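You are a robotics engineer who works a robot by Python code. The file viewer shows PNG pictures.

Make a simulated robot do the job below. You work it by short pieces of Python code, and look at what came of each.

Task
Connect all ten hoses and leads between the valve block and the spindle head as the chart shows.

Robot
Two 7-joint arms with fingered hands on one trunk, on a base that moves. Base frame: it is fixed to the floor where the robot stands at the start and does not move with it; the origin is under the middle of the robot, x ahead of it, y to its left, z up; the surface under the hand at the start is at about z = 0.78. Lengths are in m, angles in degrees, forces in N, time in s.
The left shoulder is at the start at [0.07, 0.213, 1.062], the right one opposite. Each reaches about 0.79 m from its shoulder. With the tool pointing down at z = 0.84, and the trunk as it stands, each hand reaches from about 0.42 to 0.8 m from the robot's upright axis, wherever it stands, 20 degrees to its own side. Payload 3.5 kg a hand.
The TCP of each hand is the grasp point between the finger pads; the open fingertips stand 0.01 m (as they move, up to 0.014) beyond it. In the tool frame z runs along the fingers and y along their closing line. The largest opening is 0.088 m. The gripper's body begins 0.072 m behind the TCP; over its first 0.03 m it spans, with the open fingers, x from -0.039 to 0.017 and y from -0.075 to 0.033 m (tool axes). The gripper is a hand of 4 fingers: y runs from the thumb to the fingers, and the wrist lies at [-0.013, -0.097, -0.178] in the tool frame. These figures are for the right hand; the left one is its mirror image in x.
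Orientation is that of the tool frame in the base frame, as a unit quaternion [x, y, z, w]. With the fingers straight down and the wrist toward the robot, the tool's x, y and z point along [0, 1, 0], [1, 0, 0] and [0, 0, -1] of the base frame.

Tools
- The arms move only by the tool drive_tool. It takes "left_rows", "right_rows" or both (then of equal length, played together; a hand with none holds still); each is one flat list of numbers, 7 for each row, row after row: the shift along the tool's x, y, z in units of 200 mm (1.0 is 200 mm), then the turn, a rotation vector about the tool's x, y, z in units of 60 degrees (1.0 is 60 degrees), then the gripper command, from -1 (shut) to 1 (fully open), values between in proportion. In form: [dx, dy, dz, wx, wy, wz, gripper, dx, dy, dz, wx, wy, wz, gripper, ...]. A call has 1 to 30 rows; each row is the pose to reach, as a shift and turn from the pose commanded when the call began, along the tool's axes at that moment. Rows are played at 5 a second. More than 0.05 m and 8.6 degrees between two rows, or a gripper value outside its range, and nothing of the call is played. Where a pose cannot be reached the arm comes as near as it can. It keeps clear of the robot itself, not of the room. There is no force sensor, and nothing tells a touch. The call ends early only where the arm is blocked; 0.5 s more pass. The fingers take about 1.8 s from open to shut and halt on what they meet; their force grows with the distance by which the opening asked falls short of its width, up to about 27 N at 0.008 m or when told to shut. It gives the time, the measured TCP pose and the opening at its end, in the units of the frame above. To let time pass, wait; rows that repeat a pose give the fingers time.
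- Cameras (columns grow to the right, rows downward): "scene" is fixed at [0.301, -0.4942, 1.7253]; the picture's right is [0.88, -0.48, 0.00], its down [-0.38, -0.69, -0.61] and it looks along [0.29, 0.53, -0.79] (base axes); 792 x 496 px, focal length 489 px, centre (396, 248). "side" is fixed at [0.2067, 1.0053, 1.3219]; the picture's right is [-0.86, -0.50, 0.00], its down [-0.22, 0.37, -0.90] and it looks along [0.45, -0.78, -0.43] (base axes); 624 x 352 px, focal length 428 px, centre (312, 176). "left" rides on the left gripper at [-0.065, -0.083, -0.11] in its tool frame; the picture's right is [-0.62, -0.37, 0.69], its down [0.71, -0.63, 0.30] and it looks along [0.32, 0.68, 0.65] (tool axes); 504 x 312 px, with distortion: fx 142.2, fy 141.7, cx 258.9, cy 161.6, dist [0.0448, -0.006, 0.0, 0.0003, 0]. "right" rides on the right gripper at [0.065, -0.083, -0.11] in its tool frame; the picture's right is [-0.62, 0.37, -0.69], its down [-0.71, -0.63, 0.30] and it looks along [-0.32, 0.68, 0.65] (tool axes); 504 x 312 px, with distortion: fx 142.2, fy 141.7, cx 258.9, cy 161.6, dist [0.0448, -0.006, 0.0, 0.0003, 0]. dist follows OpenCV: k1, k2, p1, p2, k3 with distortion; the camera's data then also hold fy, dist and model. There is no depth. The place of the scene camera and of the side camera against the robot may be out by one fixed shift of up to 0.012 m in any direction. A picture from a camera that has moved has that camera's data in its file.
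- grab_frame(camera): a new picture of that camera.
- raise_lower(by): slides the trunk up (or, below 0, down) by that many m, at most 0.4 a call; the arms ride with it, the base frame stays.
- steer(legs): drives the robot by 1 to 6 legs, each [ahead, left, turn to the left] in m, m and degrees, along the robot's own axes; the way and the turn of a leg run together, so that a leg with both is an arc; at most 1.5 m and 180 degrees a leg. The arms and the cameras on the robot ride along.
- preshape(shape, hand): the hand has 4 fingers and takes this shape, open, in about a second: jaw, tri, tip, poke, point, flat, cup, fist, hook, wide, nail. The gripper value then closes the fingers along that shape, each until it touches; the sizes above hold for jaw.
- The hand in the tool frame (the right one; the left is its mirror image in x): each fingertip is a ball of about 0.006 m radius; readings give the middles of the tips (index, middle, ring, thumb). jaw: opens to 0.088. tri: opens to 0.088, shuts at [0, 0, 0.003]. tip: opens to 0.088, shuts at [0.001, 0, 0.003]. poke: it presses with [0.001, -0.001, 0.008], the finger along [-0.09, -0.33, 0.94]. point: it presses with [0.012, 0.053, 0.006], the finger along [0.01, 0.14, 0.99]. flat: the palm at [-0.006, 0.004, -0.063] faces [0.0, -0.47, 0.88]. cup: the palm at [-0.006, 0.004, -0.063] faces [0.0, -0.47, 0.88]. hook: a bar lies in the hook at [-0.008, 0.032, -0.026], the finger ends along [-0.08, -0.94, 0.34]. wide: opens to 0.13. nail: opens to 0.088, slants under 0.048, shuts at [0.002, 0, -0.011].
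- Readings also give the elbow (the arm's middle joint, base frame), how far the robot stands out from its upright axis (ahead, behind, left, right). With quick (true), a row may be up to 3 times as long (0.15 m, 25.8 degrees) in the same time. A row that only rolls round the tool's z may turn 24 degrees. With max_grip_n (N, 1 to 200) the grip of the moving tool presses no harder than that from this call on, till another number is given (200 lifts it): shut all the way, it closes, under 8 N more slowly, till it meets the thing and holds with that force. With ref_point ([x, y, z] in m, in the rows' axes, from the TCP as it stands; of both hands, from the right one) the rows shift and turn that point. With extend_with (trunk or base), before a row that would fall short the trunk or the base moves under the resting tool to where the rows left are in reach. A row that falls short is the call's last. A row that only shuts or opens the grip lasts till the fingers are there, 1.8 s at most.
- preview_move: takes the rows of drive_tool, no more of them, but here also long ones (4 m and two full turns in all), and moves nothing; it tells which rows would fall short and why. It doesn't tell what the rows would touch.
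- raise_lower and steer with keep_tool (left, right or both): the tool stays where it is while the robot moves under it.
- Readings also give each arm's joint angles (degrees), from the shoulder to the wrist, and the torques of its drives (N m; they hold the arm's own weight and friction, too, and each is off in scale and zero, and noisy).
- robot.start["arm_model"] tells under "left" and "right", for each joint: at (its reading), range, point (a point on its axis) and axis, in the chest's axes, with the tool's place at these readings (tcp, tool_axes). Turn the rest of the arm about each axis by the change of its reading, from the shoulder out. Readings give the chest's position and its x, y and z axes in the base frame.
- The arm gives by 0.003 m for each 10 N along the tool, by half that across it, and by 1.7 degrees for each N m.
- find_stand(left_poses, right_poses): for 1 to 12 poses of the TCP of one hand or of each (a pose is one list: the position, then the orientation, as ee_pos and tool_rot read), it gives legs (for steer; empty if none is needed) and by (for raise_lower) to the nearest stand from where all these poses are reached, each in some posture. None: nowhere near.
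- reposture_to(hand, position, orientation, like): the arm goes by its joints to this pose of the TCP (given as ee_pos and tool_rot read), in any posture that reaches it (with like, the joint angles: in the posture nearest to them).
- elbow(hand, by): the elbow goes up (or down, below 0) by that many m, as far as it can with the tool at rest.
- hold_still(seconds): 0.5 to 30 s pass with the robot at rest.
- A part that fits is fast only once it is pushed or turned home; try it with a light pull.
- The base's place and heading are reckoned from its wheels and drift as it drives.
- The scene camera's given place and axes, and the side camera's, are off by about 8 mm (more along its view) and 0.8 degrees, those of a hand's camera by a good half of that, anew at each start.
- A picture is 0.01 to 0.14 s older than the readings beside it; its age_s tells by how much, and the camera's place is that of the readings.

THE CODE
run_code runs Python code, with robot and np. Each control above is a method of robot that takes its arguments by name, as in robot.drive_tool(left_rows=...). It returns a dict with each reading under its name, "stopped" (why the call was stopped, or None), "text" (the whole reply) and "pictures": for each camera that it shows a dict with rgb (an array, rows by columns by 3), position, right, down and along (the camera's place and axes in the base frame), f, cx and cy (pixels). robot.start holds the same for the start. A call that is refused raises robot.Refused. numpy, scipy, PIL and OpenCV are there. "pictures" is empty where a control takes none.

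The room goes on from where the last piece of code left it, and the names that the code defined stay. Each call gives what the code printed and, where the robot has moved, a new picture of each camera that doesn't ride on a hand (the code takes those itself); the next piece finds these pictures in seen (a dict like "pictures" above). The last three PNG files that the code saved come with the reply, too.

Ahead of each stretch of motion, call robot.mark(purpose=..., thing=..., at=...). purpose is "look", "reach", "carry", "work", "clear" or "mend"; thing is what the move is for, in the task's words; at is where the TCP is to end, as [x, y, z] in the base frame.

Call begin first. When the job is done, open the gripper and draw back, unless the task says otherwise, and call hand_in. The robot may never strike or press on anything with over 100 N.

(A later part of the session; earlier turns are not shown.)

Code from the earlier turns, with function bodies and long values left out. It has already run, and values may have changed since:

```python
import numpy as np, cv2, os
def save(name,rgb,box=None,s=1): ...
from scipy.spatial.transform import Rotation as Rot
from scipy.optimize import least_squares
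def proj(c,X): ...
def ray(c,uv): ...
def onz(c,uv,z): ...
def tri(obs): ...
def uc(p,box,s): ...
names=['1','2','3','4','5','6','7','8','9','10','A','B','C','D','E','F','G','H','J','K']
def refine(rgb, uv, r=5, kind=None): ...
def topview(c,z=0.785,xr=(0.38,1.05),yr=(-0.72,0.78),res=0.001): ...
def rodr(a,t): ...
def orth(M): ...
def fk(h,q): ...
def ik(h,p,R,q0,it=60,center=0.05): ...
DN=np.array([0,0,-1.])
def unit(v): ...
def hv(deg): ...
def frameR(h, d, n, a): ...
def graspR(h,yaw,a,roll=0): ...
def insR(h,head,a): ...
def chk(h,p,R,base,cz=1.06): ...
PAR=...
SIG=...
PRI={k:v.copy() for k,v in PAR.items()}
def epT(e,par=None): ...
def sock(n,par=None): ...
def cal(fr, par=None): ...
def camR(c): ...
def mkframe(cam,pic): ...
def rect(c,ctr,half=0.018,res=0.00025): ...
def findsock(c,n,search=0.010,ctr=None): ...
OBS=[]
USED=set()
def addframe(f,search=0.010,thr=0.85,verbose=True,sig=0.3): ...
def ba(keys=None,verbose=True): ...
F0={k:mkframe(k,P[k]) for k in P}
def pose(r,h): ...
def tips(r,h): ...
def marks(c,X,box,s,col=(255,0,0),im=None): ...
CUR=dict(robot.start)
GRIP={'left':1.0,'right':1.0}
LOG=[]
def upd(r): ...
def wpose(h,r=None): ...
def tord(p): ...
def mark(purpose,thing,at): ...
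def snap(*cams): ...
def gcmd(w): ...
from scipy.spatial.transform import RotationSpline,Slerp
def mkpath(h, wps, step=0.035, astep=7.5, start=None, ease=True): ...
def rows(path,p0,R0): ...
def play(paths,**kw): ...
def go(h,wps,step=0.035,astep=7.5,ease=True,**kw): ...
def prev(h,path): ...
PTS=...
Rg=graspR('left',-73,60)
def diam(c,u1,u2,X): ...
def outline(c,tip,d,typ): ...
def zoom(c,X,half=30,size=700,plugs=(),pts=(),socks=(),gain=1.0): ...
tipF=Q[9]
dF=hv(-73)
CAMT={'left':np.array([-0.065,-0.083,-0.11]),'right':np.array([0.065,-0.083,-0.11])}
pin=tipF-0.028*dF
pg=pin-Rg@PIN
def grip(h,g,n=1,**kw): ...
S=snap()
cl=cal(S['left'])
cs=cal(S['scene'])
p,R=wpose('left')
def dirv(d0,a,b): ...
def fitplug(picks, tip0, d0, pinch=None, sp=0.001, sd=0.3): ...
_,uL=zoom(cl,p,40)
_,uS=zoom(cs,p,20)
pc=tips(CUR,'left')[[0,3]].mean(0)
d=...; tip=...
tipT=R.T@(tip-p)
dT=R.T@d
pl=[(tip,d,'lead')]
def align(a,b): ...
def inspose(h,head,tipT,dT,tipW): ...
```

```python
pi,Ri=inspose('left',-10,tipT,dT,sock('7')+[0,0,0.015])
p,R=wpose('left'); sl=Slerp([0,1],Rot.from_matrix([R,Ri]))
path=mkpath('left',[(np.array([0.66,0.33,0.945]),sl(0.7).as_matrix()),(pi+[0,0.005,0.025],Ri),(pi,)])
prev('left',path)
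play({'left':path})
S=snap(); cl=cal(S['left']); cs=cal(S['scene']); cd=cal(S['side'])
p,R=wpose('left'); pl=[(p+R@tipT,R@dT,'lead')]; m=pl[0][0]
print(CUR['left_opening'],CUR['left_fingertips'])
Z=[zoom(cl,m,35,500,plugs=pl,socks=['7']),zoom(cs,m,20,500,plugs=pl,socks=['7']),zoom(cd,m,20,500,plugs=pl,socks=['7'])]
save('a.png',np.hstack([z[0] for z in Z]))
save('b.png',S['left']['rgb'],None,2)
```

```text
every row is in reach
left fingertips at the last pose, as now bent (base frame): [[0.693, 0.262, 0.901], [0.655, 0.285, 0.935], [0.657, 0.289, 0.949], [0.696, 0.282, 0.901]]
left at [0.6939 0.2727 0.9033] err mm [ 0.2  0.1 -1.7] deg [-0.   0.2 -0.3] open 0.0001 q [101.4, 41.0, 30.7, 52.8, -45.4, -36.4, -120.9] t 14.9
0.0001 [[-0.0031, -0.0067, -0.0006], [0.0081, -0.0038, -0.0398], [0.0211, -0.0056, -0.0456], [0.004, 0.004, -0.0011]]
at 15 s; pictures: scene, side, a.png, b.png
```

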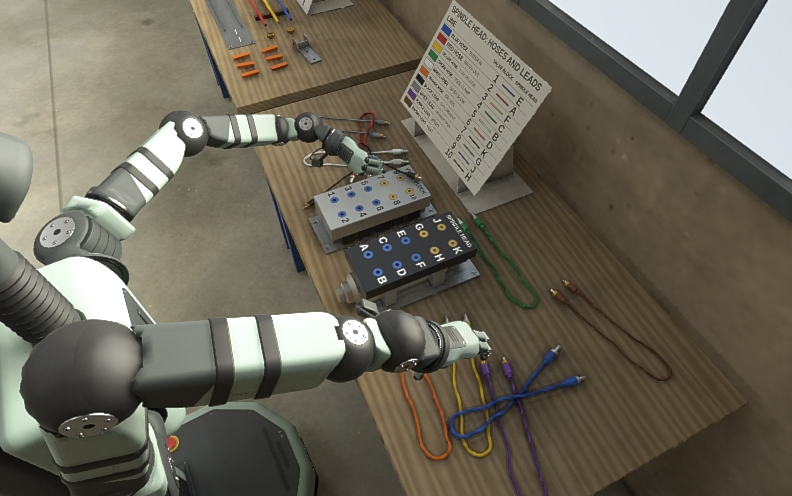

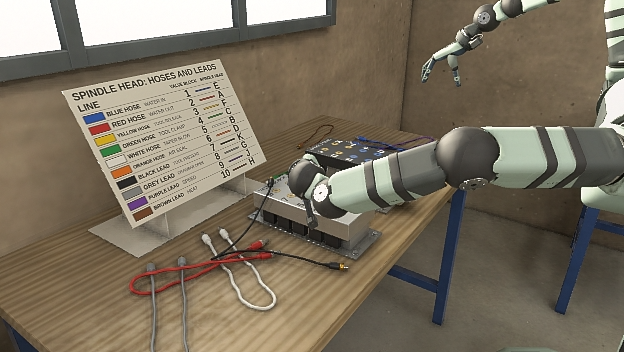

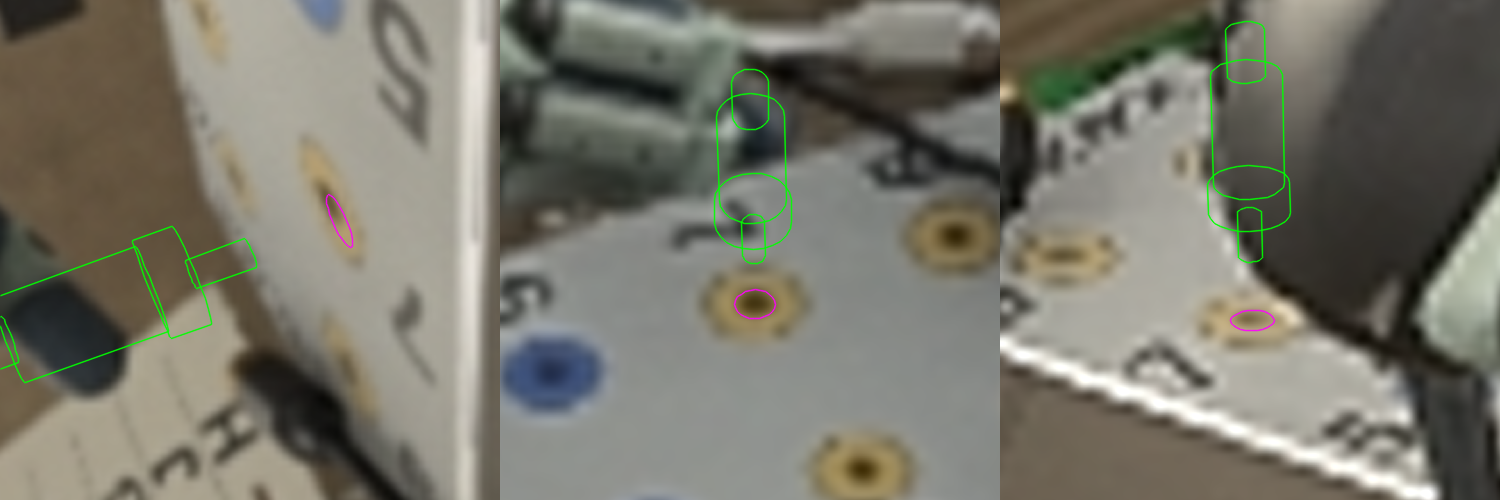

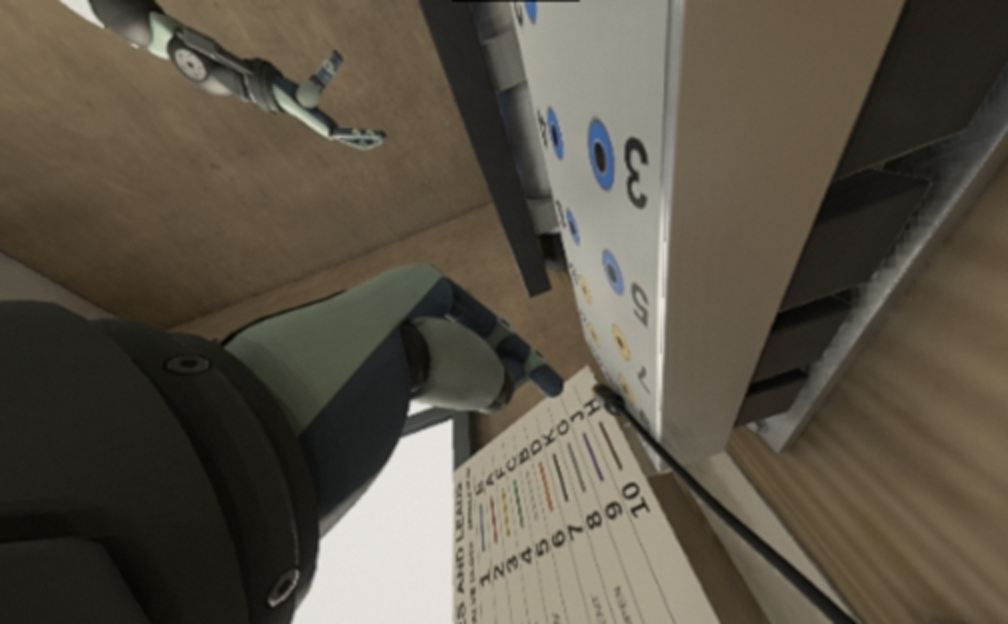

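```python
for n in ['3','5','7','4','6','8']:
    print(n,findsock(cl,n,0.012))
save('a.png',S['scene']['rgb'],(280,120,460,260),7)
save('b.png',S['side']['rgb'],(170,150,390,320),6)
save('c.png',marks(cl,np.array([sock(n) for n in names[:10]]),(250,0,400,260),5))
```

```text
3 (array([299.6042,  77.975 ]), np.float32(0.93251836), array([-0.0018, -0.0026,  0.    ]))
5 (array([305.7775, 135.9391]), np.float32(0.92968714), array([-0.0018, -0.0025,  0.    ]))
7 (array([309.755 , 170.6978]), np.float32(0.89618117), array([-0.0018, -0.0024,  0.    ]))
4 (array([277.0076,  66.8253]), np.float32(0.8991402), array([-0.0019, -0.0028,  0.    ]))
6 (array([285.8242, 113.0218]), np.float32(0.8693497), array([-0.002 , -0.0029,  0.    ]))
8 (array([292.0915, 144.4309]), np.float32(0.82956815), array([-0.0019, -0.0025,  0.    ]))
at 15 s; pictures: a.png, b.png, c.png
```

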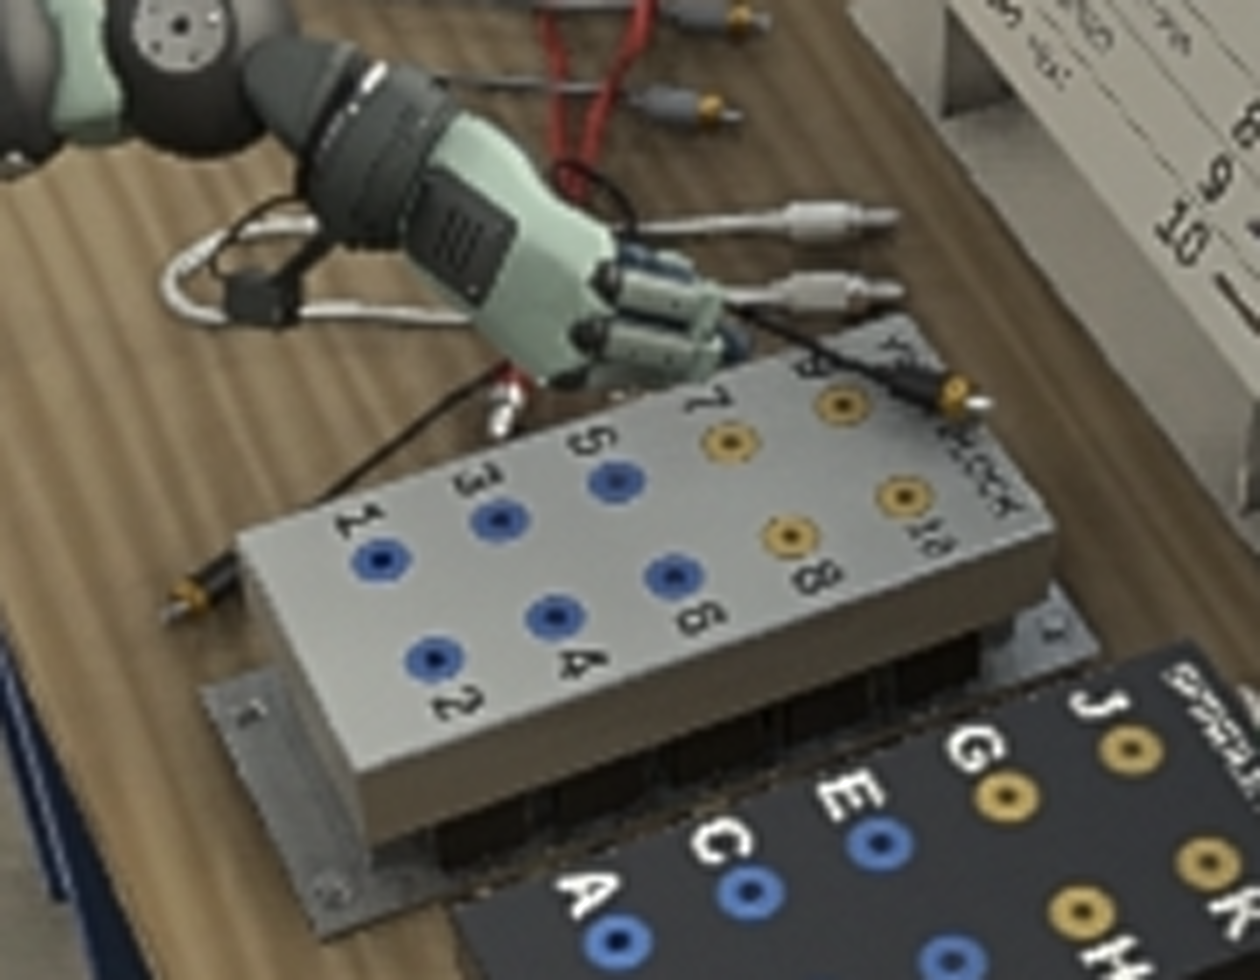

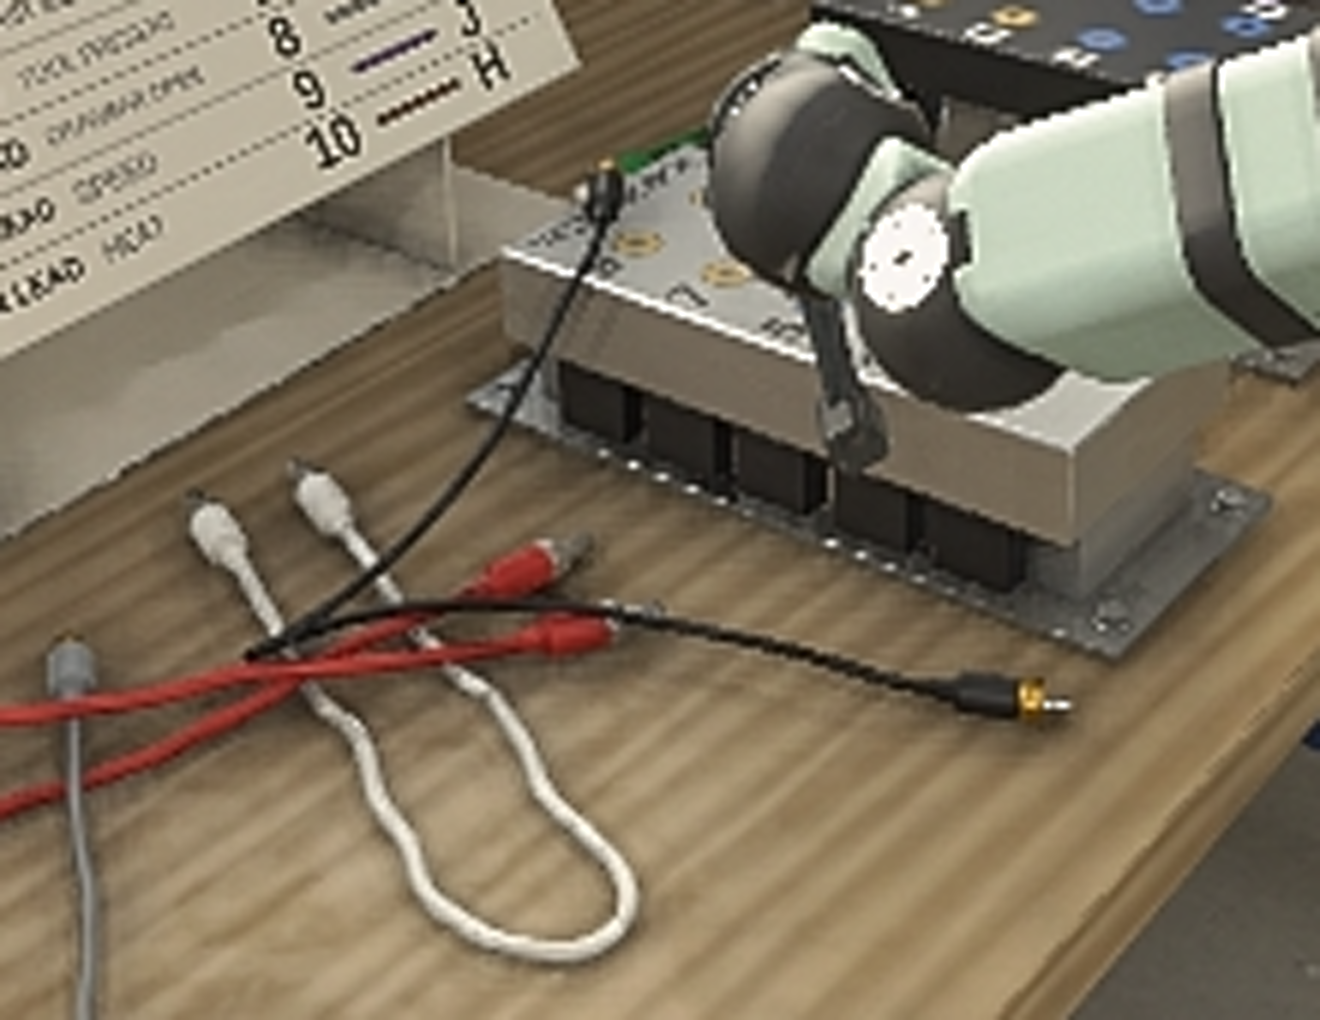

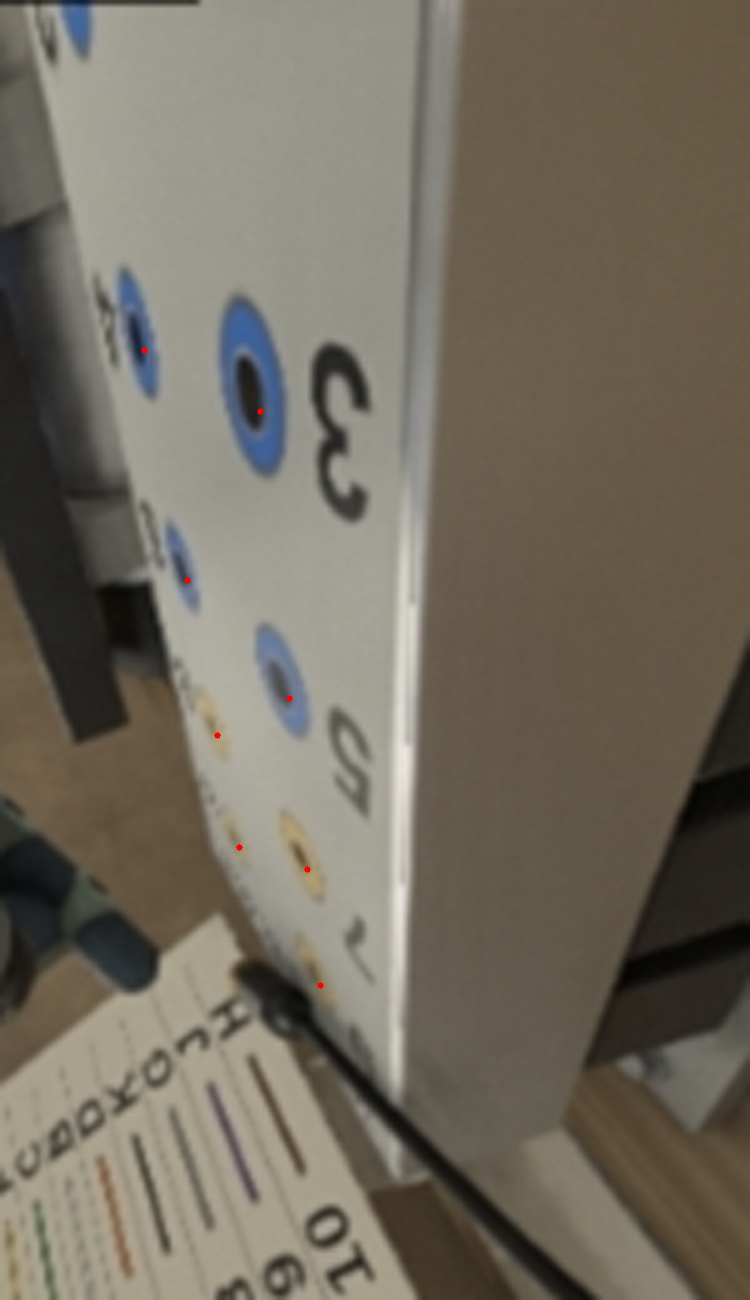

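```python
def ba(keys=None,verbose=True):
    keys=keys or list(PAR); x0=np.concatenate([PAR[k] for k in keys])
    groups={}
    for f,n,uv,s in OBS: groups.setdefault(id(f),(f,[]))[1].append((n,uv,s))
    Wh={}
    for i,(f,l) in groups.items():
        s=np.repeat([s for _,_,s in l],2); C=np.diag(s**2)
        if f['cam'] in('left','right'):
            X=np.array([sock(n) for n,_,_ in l]); u0=proj(cal(f),X).ravel(); J=[]
            for j,sg in enumerate([0.0007]*3+[0.0015]*3):
                par=dict(PAR); v=PAR[f['cam']].copy(); v[j]+=sg; par[f['cam']]=v; J.append(proj(cal(f,par),X).ravel()-u0)
            J=np.array(J).T; C=C+J@J.T
        w,V=np.linalg.eigh(C); Wh[i]=V@np.diag(w**-.5)@V.T
    def unpack(x):
        par=dict(PAR); i=0
        for k in keys: par[k]=x[i:i+len(PAR[k])]; i+=len(PAR[k])
        return par
    def res(x,rep=False):
        par=unpack(x); r=[(par[k]-PRI[k])/SIG[k] for k in keys]; r.append([(par['V'][3]-par['S'][3])/0.0005])
        SK={n:sock(n,par) for n in names}
        for i,(f,l) in groups.items():
            e=proj(cal(f,par),np.array([SK[n] for n,_,_ in l]))-np.array([u for _,u,_ in l]); w=Wh[i]@e.ravel()
            if rep: print('  ',f['cam'],f['ep'],len(l),'mean',e.mean(0).round(2),'white rms',np.sqrt((w**2).mean()).round(2))
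            r.append(w)
        for f,X,ep,uv,s in PTS:
            Re,te=epT(ep,par); e=proj(cal(f,par),Re@X+te)[0]-uv
            if rep and verbose>2: print('   pt',f['cam'],e.round(1))
            r.append(e/s/1.5)
        return np.concatenate(r)
    s=least_squares(res,x0,loss='soft_l1',f_scale=2.0,x_scale=0.001)
    PAR.update({k:v.copy() for k,v in unpack(s.x).items()})
    cov=np.linalg.inv(s.jac.T@s.jac); sd_=np.sqrt(np.diag(cov)); i=0
    if verbose:
        if verbose>1: res(s.x,True)
        for k in keys: print(k,PAR[k],'+-',sd_[i:i+len(PAR[k])]); i+=len(PAR[k])
OBS[:]=[(f,n,uv,0.15) for f,n,uv,s in OBS]
for n in ['3','5','7','4','6']: OBS.append((S['left'],n,findsock(cl,n,0.012)[0],0.3))
ba(verbose=3)
cl=cal(S['left']); cs=cal(S['scene']); cd=cal(S['side'])
for nm,a,b in [('gold',(958,396),(608,172)),('rear',(897,378),(601,205)),('cable',(800,337),(575,280))]:
    print(nm,*tri([(cs,uc(a,(280,120),7)),(cd,uc(b,(170,150),6))]))
print('other',tri([(cs,uc((190,595),(280,120),7)),(cd,uc((1030,700),(170,150),6))]),tri([(cs,uc((163,615),(280,120),7)),(cd,uc((1072,706),(170,150),6))]))
tip,d=fitplug([(cs,0,uc((990,405),(280,120),7),.5),(cs,0.012,uc((958,396),(280,120),7),.5),(cs,None,uc((860,362),(280,120),7),.5),(cd,0.012,uc((608,172),(170,150),6),.8),(cd,None,uc((597,232),(170,150),6),.5),(cl,None,uc((320,1035),(250,0),5),.5),(cl,0.012,uc((250,978),(250,0),5),1)],np.array([0.77,0.26,0.89]),unit([0.6,-0.7,0.3]))
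print(tip,d); pl=[(tip,d,'lead')]; m=tip-0.02*d
save('a.png',np.hstack([zoom(cl,m,25,500,plugs=pl)[0],zoom(cs,m,20,500,plugs=pl)[0],zoom(cd,m,20,500,plugs=pl)[0]]))
```

```text
scene 0 20 mean [-0.  0.] white rms 0.16
   right 0 4 mean [-0.04  0.1 ] white rms 0.12
   left 0 20 mean [-0.17  0.01] white rms 0.3
   side 0 20 mean [-0.  0.] white rms 0.38
   left 0 10 mean [-0.07  0.34] white rms 0.41
   left 0 6 mean [ 0.69 -0.79] white rms 0.47
   left 0 5 mean [-0.29  0.3 ] white rms 0.46
   pt side [0.4 0.1]
   pt side [-0.8  0.7]
   pt left [-0.8  1.3]
   pt left [-3.6 -2.6]
   pt side [ 2.6 -2.2]
   pt side [-0.5 -0.1]
   pt scene [ 0.2 -0.2]
   pt scene [ 1.3 -1. ]
   pt right [1.1 0. ]
   pt right [ 4.2 -5.4]
scene [-0.0031  0.0006 -0.0021 -0.0037  0.0047  0.0067] +- [0.0027 0.0025 0.0025 0.0022 0.0025 0.0021]
side [-0.0022 -0.0052  0.0032  0.0007 -0.0028 -0.0063] +- [0.0025 0.0021 0.0023 0.002  0.0025 0.0018]
left [-0.0056  0.0039  0.0008 -0.0018 -0.0007 -0.001 ] +- [0.001  0.0006 0.001  0.0017 0.0019 0.002 ]
right [ 0.0048 -0.0026  0.0035 -0.0003  0.0021 -0.003 ] +- [0.0019 0.0016 0.0018 0.0034 0.0053 0.0046]
V [ 0.6485  0.2509  0.8601 -0.0704] +- [0.0008 0.0008 0.0009 0.0022]
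S [ 0.6334  0.0411  0.8963 -0.0704] +- [0.0008 0.0008 0.0009 0.0022]
pitch [0.0441 0.0501] +- [0.0001 0.0001]
gold [0.7703 0.2434 0.8722] [array([ 0.0724, -0.1045]), array([0.0988, 0.0817])]
rear [0.7581 0.2648 0.8692] [array([ 0.1785, -0.2561]), array([0.251 , 0.2051])]
cable [0.7415 0.3073 0.8604] [array([-0.0955,  0.1353]), array([-0.1419, -0.1141])]
other (array([0.5148, 0.3647, 0.7886]), [array([-0.1989,  0.1774]), array([-0.2991, -0.1695])]) (array([0.5018, 0.3602, 0.7886]), [array([-0.349 ,  0.3018]), array([-0.5204, -0.2879])])
fit res [-0.5  0.2  0.5  0.5  2.   0.1  0.5 -0.5 -0.8 -0.6  1. ] sd mm [1.1 1.  1.2] deg [3.1 1.3]
[0.7759 0.2325 0.8736] [ 0.4415 -0.8741  0.2025]
at 15 s; pictures: a.png
```

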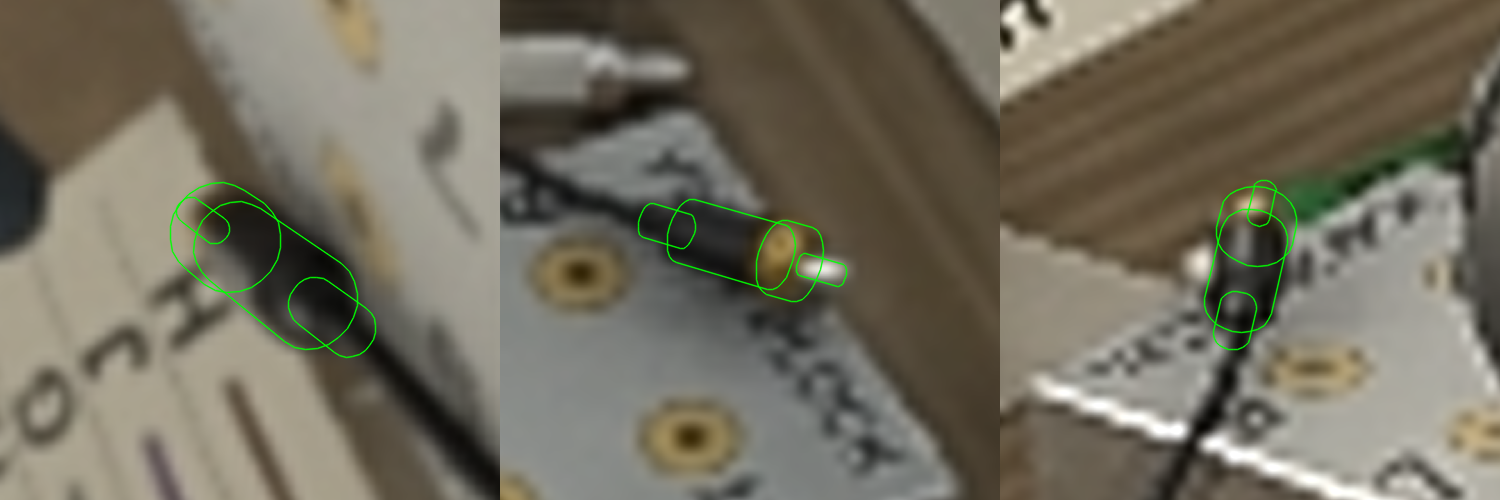

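```python
tipB,dB=tip.copy(),unit([0.46,-0.87,0.165])
def gframe(h,d,a,roll=0):
    n=unit(DN-(DN@d)*d); n=rodr(d,np.radians(roll))@n; return frameR(h,d,n,a)
Rg=gframe('left',dB,72); pin=tipB-0.026*dB; pg=pin-Rg@np.array([0,0,0.003])
print(pin,[np.round(v,3) for v in chk('left',pg,Rg,(0,0,0))])
mark('mend','black lead, dropped plug',pg)
r=upd(robot.preshape(shape='tri',hand='left')); GRIP['left']=1.0; print(CUR['left_fingertips'],CUR['left_opening'])
p,R=wpose('left'); sl=Slerp([0,1],Rot.from_matrix([R,Rg]))
path=mkpath('left',[(np.array([0.715,0.275,0.935]),sl(0.35).as_matrix(),gcmd(0.06)),(pg+[0,0,0.035],Rg,gcmd(0.032))])
prev('left',path); play({'left':path})
S=snap(); cl=cal(S['left']); cs=cal(S['scene']); cd=cal(S['side']); print(CUR['left_fingertips'])
addframe(S['left'],0.006,sig=0.2)
pl=[(tipB,dB,'lead')]; T3=tips(CUR,'left')
save('a.png',np.hstack([zoom(cl,pin,45,500,plugs=pl,pts=T3)[0],zoom(cs,pin,25,500,plugs=pl,pts=T3)[0],zoom(cd,pin,25,500,plugs=pl,pts=T3)[0]]))
```

```text
[0.7639 0.2551 0.8693] [array([ 1.784,  0.326,  0.722,  0.657,  0.429, -0.316, -0.125]), np.float64(0.0), np.float64(35.649)]
[[-0.0063, 0.0458, 0.0034], [0.0084, 0.0432, 0.0031], [0.0217, -0.0059, -0.0479], [0.0006, -0.046, 0.0015]] 0.077
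every row is in reach
left fingertips at the last pose, as now bent (base frame): [[0.808, 0.271, 0.908], [0.801, 0.282, 0.902], [0.738, 0.288, 0.94], [0.719, 0.232, 0.906]]
left at [0.762  0.2544 0.9076] err mm [-1.2 -2.   0.6] deg [-0.1  0.1 -0. ] open 0.0336 q [104.4, 20.3, 52.7, 36.9, 35.0, -16.3, -17.3] t 21.2
[[-0.0075, 0.0221, 0.003], [0.0078, 0.0219, 0.0023], [0.021, -0.0064, -0.0459], [-0.0001, -0.0229, 0.0026]]
left [('7', [-1.6, 0.9]), ('9', [-2.6, 0.8]), ('10', [-2.0, 1.1])]
at 21 s; pictures: scene, side, a.png
```

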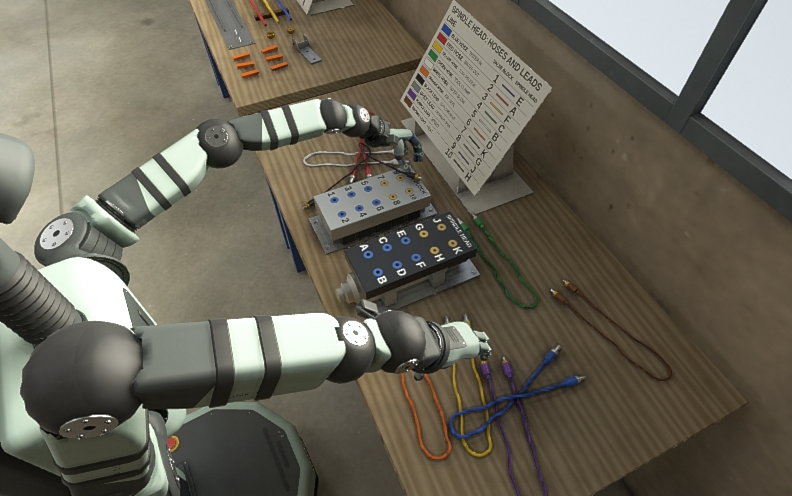

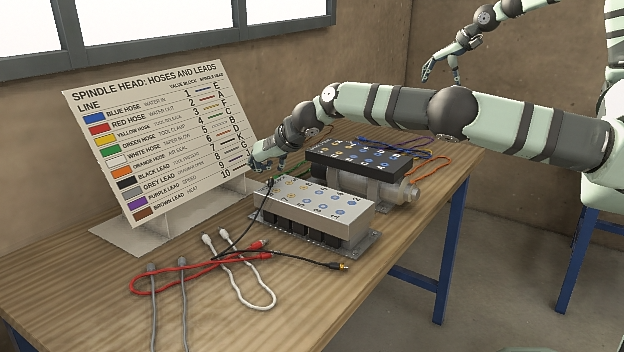

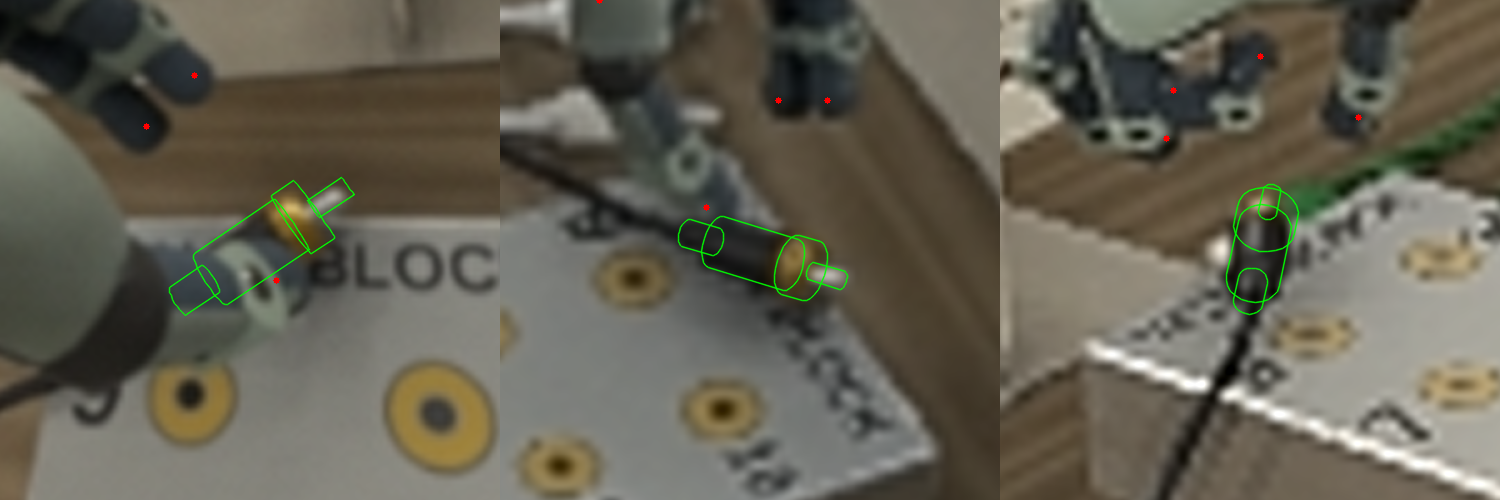

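```python
RCAM={'left':Rot.from_rotvec(np.radians([-45.0,-43.78,-128.38])).as_matrix(),'right':Rot.from_rotvec(np.radians([-45.03,43.79,128.40])).as_matrix()}
def camtool(f):
    h=f['cam']; R=f['R0']@RCAM[h].T; p=f['p0']-R@CAMT[h]; Re,te=epT(f['ep']); return Re@p+te,Re@R
def loc(f,search=0.006,thr=0.85,skip=(),only=None,verbose=True,prior=None):
    # place of a hand camera from the sockets it sees; returns a corrected frame
    g=dict(f)
    if prior is not None:
        Re,te=epT(f['ep']); h=f['cam']; R=Re.T@prior[1]; g['R0']=R@RCAM[h]; g['p0']=Re.T@(prior[0]-te)+R@CAMT[h]
    c=cal(g); L=[]
    for n in (only or names):
        if n in USED or n in skip: continue
        r=findsock(c,n,search)
        if r is not None and r[1]>thr: L.append((n,r[0]))
    if not L:
        if verbose: print('no sockets seen')
        return g
    X=np.array([sock(n) for n,_ in L]); U=np.array([u for _,u in L]); p0,R0=g['p0'],g['R0']
    def mk(x):
        k=dict(g); k['p0']=p0+x[:3]; k['R0']=Rot.from_rotvec(x[3:]).as_matrix()@R0; return k
    s=least_squares(lambda x:np.r_[x[:3]/0.0012,x[3:]/0.002,((proj(cal(mk(x)),X)-U)/0.25).ravel()],np.zeros(6),x_scale=0.001,loss='soft_l1')
    if verbose: print('loc',f['cam'],[n for n,_ in L],'shift mm',(s.x[:3]*1000).round(1),'deg',np.degrees(s.x[3:]).round(2),'rms px',(0.25*np.sqrt((s.fun[6:]**2).mean())).round(2))
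    return mk(s.x)
def blend(A,B,k):
    return A[0]+k*(B[0]-A[0]),Rot.from_rotvec(k*Rot.from_matrix(B[1]@A[1].T).as_rotvec()).as_matrix()@A[1]
def meas(h):
    f=mkframe(h,robot.grab_frame(camera=h)['pictures'][h]); return blend(wpose(h),camtool(f),0.5)
EST={h:meas(h) for h in('left','right')}
def play(paths,K=0.35,**kw):
    n=max(len(p) for p in paths.values()); paths={h:p+[p[-1]]*(n-len(p)) for h,p in paths.items()}
    k=int(np.ceil(n/30)); m=int(np.ceil(n/k))
    for i in range(0,n,m):
        r=upd(robot.drive_tool(**{h+'_rows':rows(p[i:i+m],*EST[h]) for h,p in paths.items()},**kw))
        for h,p in paths.items(): EST[h]=p[min(i+m,n)-1][:2]; GRIP[h]=p[min(i+m,n)-1][2]
        if r.get('stopped'): print(r['text'][:600]); break
    for h,p in paths.items():
        pm,Rm=meas(h); print(h,'at',pm,'err mm',((pm-p[-1][0])*1000).round(1),'deg',np.degrees(Rot.from_matrix(Rm@p[-1][1].T).as_rotvec()).round(1),'open',CUR[h+'_opening'],'q',np.round(CUR[h+'_joint angles']).astype(int),'t',CUR['time_s'])
        EST[h]=(pm,Rm) if r.get('stopped') else blend(EST[h],(pm,Rm),K)
    return r
def path_(h,wps,step=0.035,astep=7.5,ease=True): return mkpath(h,wps,step,astep,start=EST[h],ease=ease)
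def go(h,wps,step=0.035,astep=7.5,ease=True,**kw): return play({h:path_(h,wps,step,astep,ease)},**kw)
ba(verbose=False)
g=loc(S['left']); print(camtool(g)[0],EST['left'][0])
EST['left']=blend(EST['left'],camtool(g),0.7)
pg2=pg+[0,0,0.0008]
go('left',[(pg2,Rg)],step=0.012,K=0)
grip('left',-1,max_grip_n=14); print(CUR['left_fingertips'])
S=snap(); g=loc(S['left']); cl=cal(g); cs=cal(S['scene']); cd=cal(S['side']); print(camtool(g)[0],pg2)
T3=tips(CUR,'left')
save('a.png',np.hstack([zoom(cl,pin,40,500,plugs=pl)[0],zoom(cs,pin,20,500,plugs=pl)[0],zoom(cd,pin,20,500,plugs=pl)[0]]))
```

```text
loc left ['7', '9', '10'] shift mm [ 1.1 -0.7  0.8] deg [-0.01 -0.03 -0.  ] rms px 0.23
[0.7639 0.2554 0.9078] [0.7623 0.2553 0.9073]
left at [0.7627 0.2569 0.8727] err mm [-0.5  0.5 -0.1] deg [-0.   0.  -0.1] open 0.0333 q [101  21  53  38  32 -14 -17] t 22.8
left open 0.0077 tips [[-0.0074, 0.0085, 0.0036], [-0.0006, -0.0109, 0.0015]] t 24.7
[[-0.0074, 0.0085, 0.0036], [0.0071, 0.0084, 0.0028], [0.0208, -0.0055, -0.0505], [-0.0006, -0.0109, 0.0015]]
loc left ['7', '10'] shift mm [ 0.1  0.3 -0.4] deg [ 0.   -0.    0.01] rms px 0.04
[0.7629 0.2572 0.8739] [0.7632 0.2564 0.8728]
at 25 s; pictures: scene, side, a.png
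```

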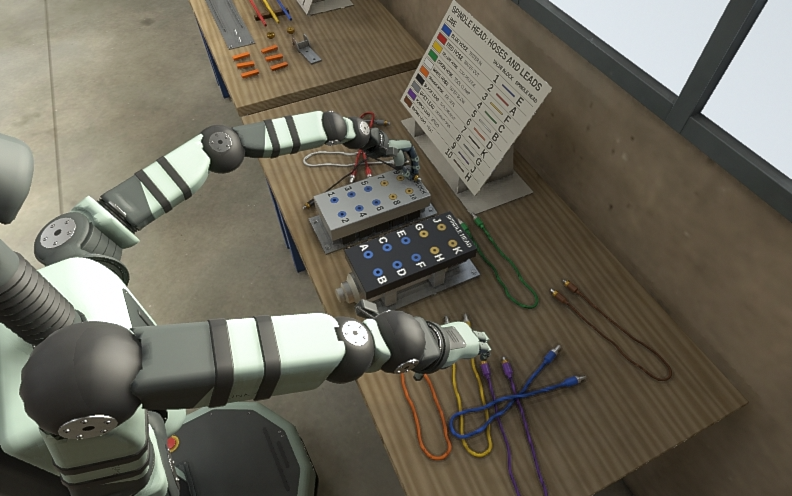

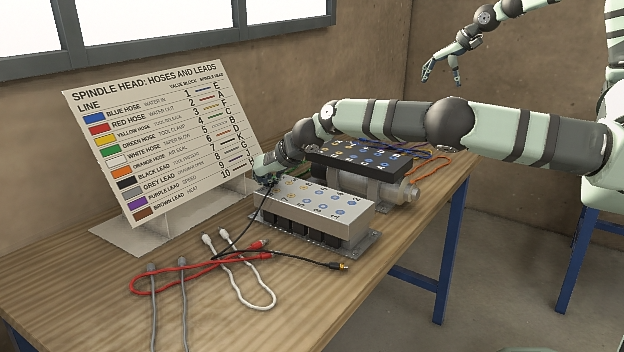

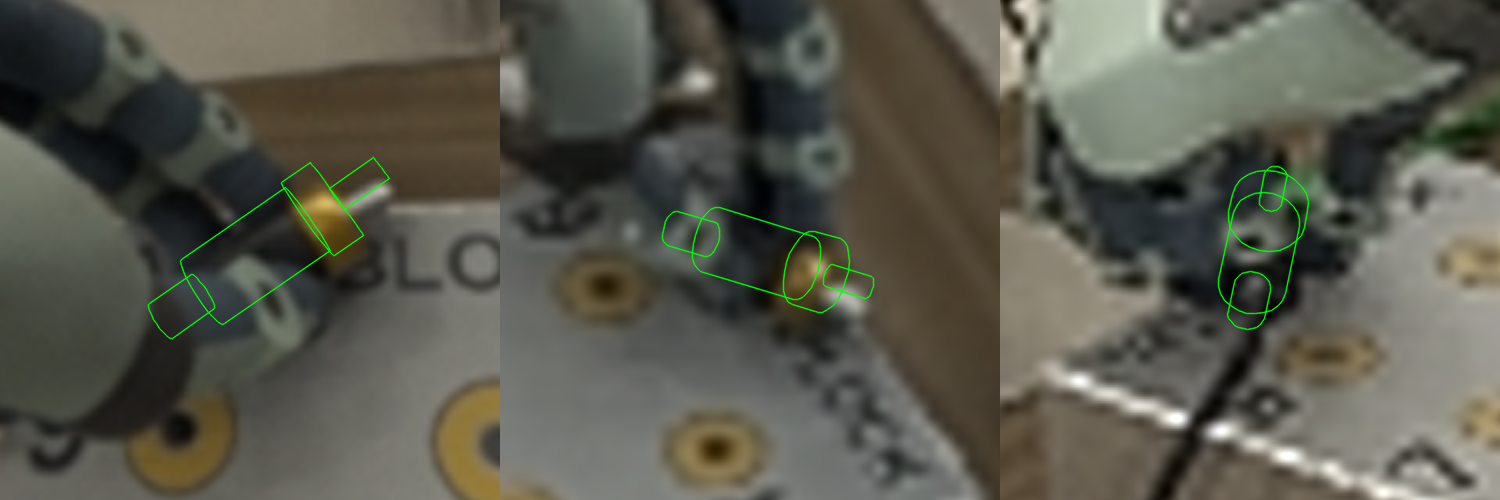

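```python
mark('mend','black lead, dropped plug',pg2+[0,0,0.04])
go('left',[(pg2+[-0.004,0.008,0.04],)],step=0.015); print(CUR['left_fingertips'])
S=snap(); g=loc(S['left']); cl=cal(g); cs=cal(S['scene']); cd=cal(S['side']); p,R=camtool(g)
tipT=Rg.T@(tipB-pg); dT=Rg.T@dB; pl=[(p+R@tipT,R@dT,'lead')]
Z=[zoom(cl,p,35,500,plugs=pl),zoom(cs,p,20,500,plugs=pl),zoom(cd,p,20,500,plugs=pl)]
save('a.png',np.vstack([np.hstack([z[0] for z in Z]),np.hstack([zoom(cl,p,35,500,gain=1.5)[0],zoom(cs,p,20,500,gain=1.5)[0],zoom(cd,p,20,500,gain=1.5)[0]])]))
```

```text
left at [0.7578 0.2644 0.9129] err mm [-1.4  0.1  0.1] deg [ 0.1 -0.5 -0. ] open 0.0082 q [106  23  52  42  34 -14 -17] t 26.3
[[-0.0071, 0.0037, 0.0029], [0.0085, 0.0078, 0.0022], [0.0214, -0.0053, -0.0525], [-0.0005, -0.0101, 0.002]]
loc left ['7', '8', '9', '10'] shift mm [0.8 0.2 0.2] deg [ 0.   -0.02  0.03] rms px 0.05
at 26 s; pictures: scene, side, a.png
```

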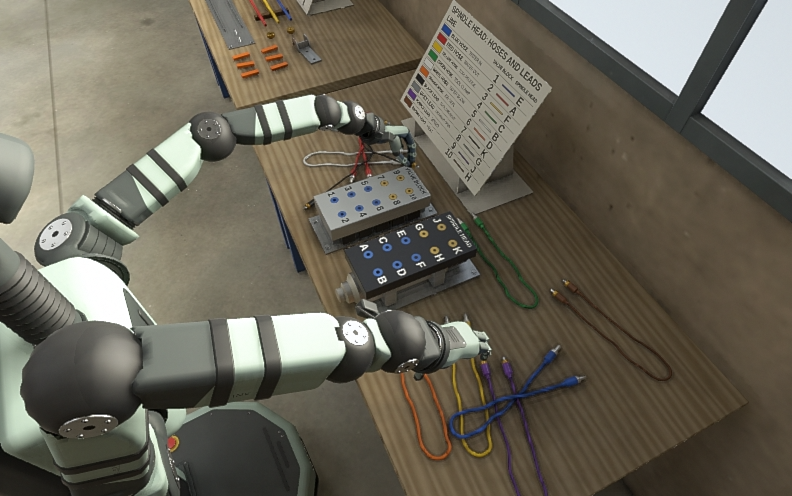

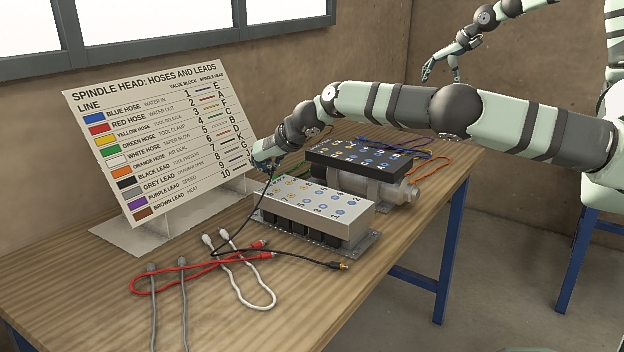

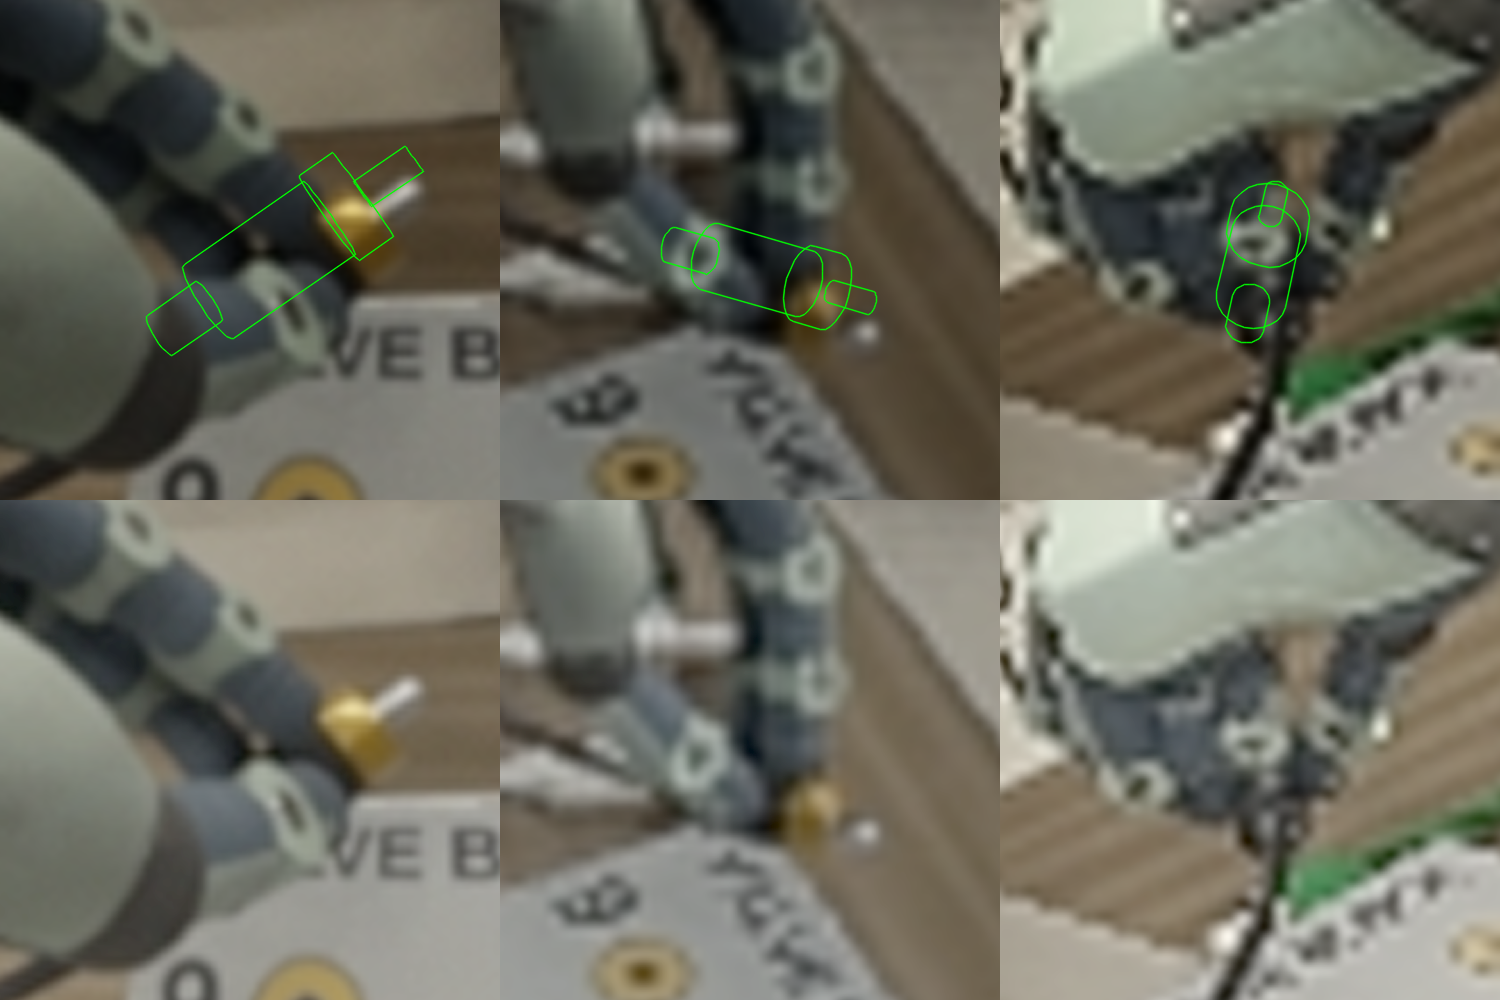

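```python
Rd=graspR('left',-70,75); pd=np.array([0.60,0.42,0.800])
mark('mend','black lead, lay it back',pd)
sl=Slerp([0,1],Rot.from_matrix([EST['left'][1],Rd]))
go('left',[(np.array([0.70,0.35,0.915]),sl(0.4).as_matrix()),(np.array([0.62,0.42,0.86]),Rd),(pd,)],step=0.03)
print(CUR['left_fingertips'])
S=snap(); cl=cal(S['left']); cs=cal(S['scene']); cd=cal(S['side'])
save('a.png',S['left']['rgb'],None,2)
save('b.png',S['scene']['rgb'],(240,90,420,240),6)
```

```text
left at [0.6001 0.4203 0.8004] err mm [0.1 0.3 0.4] deg [ 0.1 -0.2 -0. ] open 0.007 q [114  59  41  80  28   0 -40] t 29.9
[[-0.0056, 0.0026, 0.0028], [0.0082, 0.0061, 0.0024], [0.0209, -0.0038, -0.0534], [-0.0001, -0.0064, 0.0008]]
at 30 s; pictures: scene, side, a.png, b.png
```

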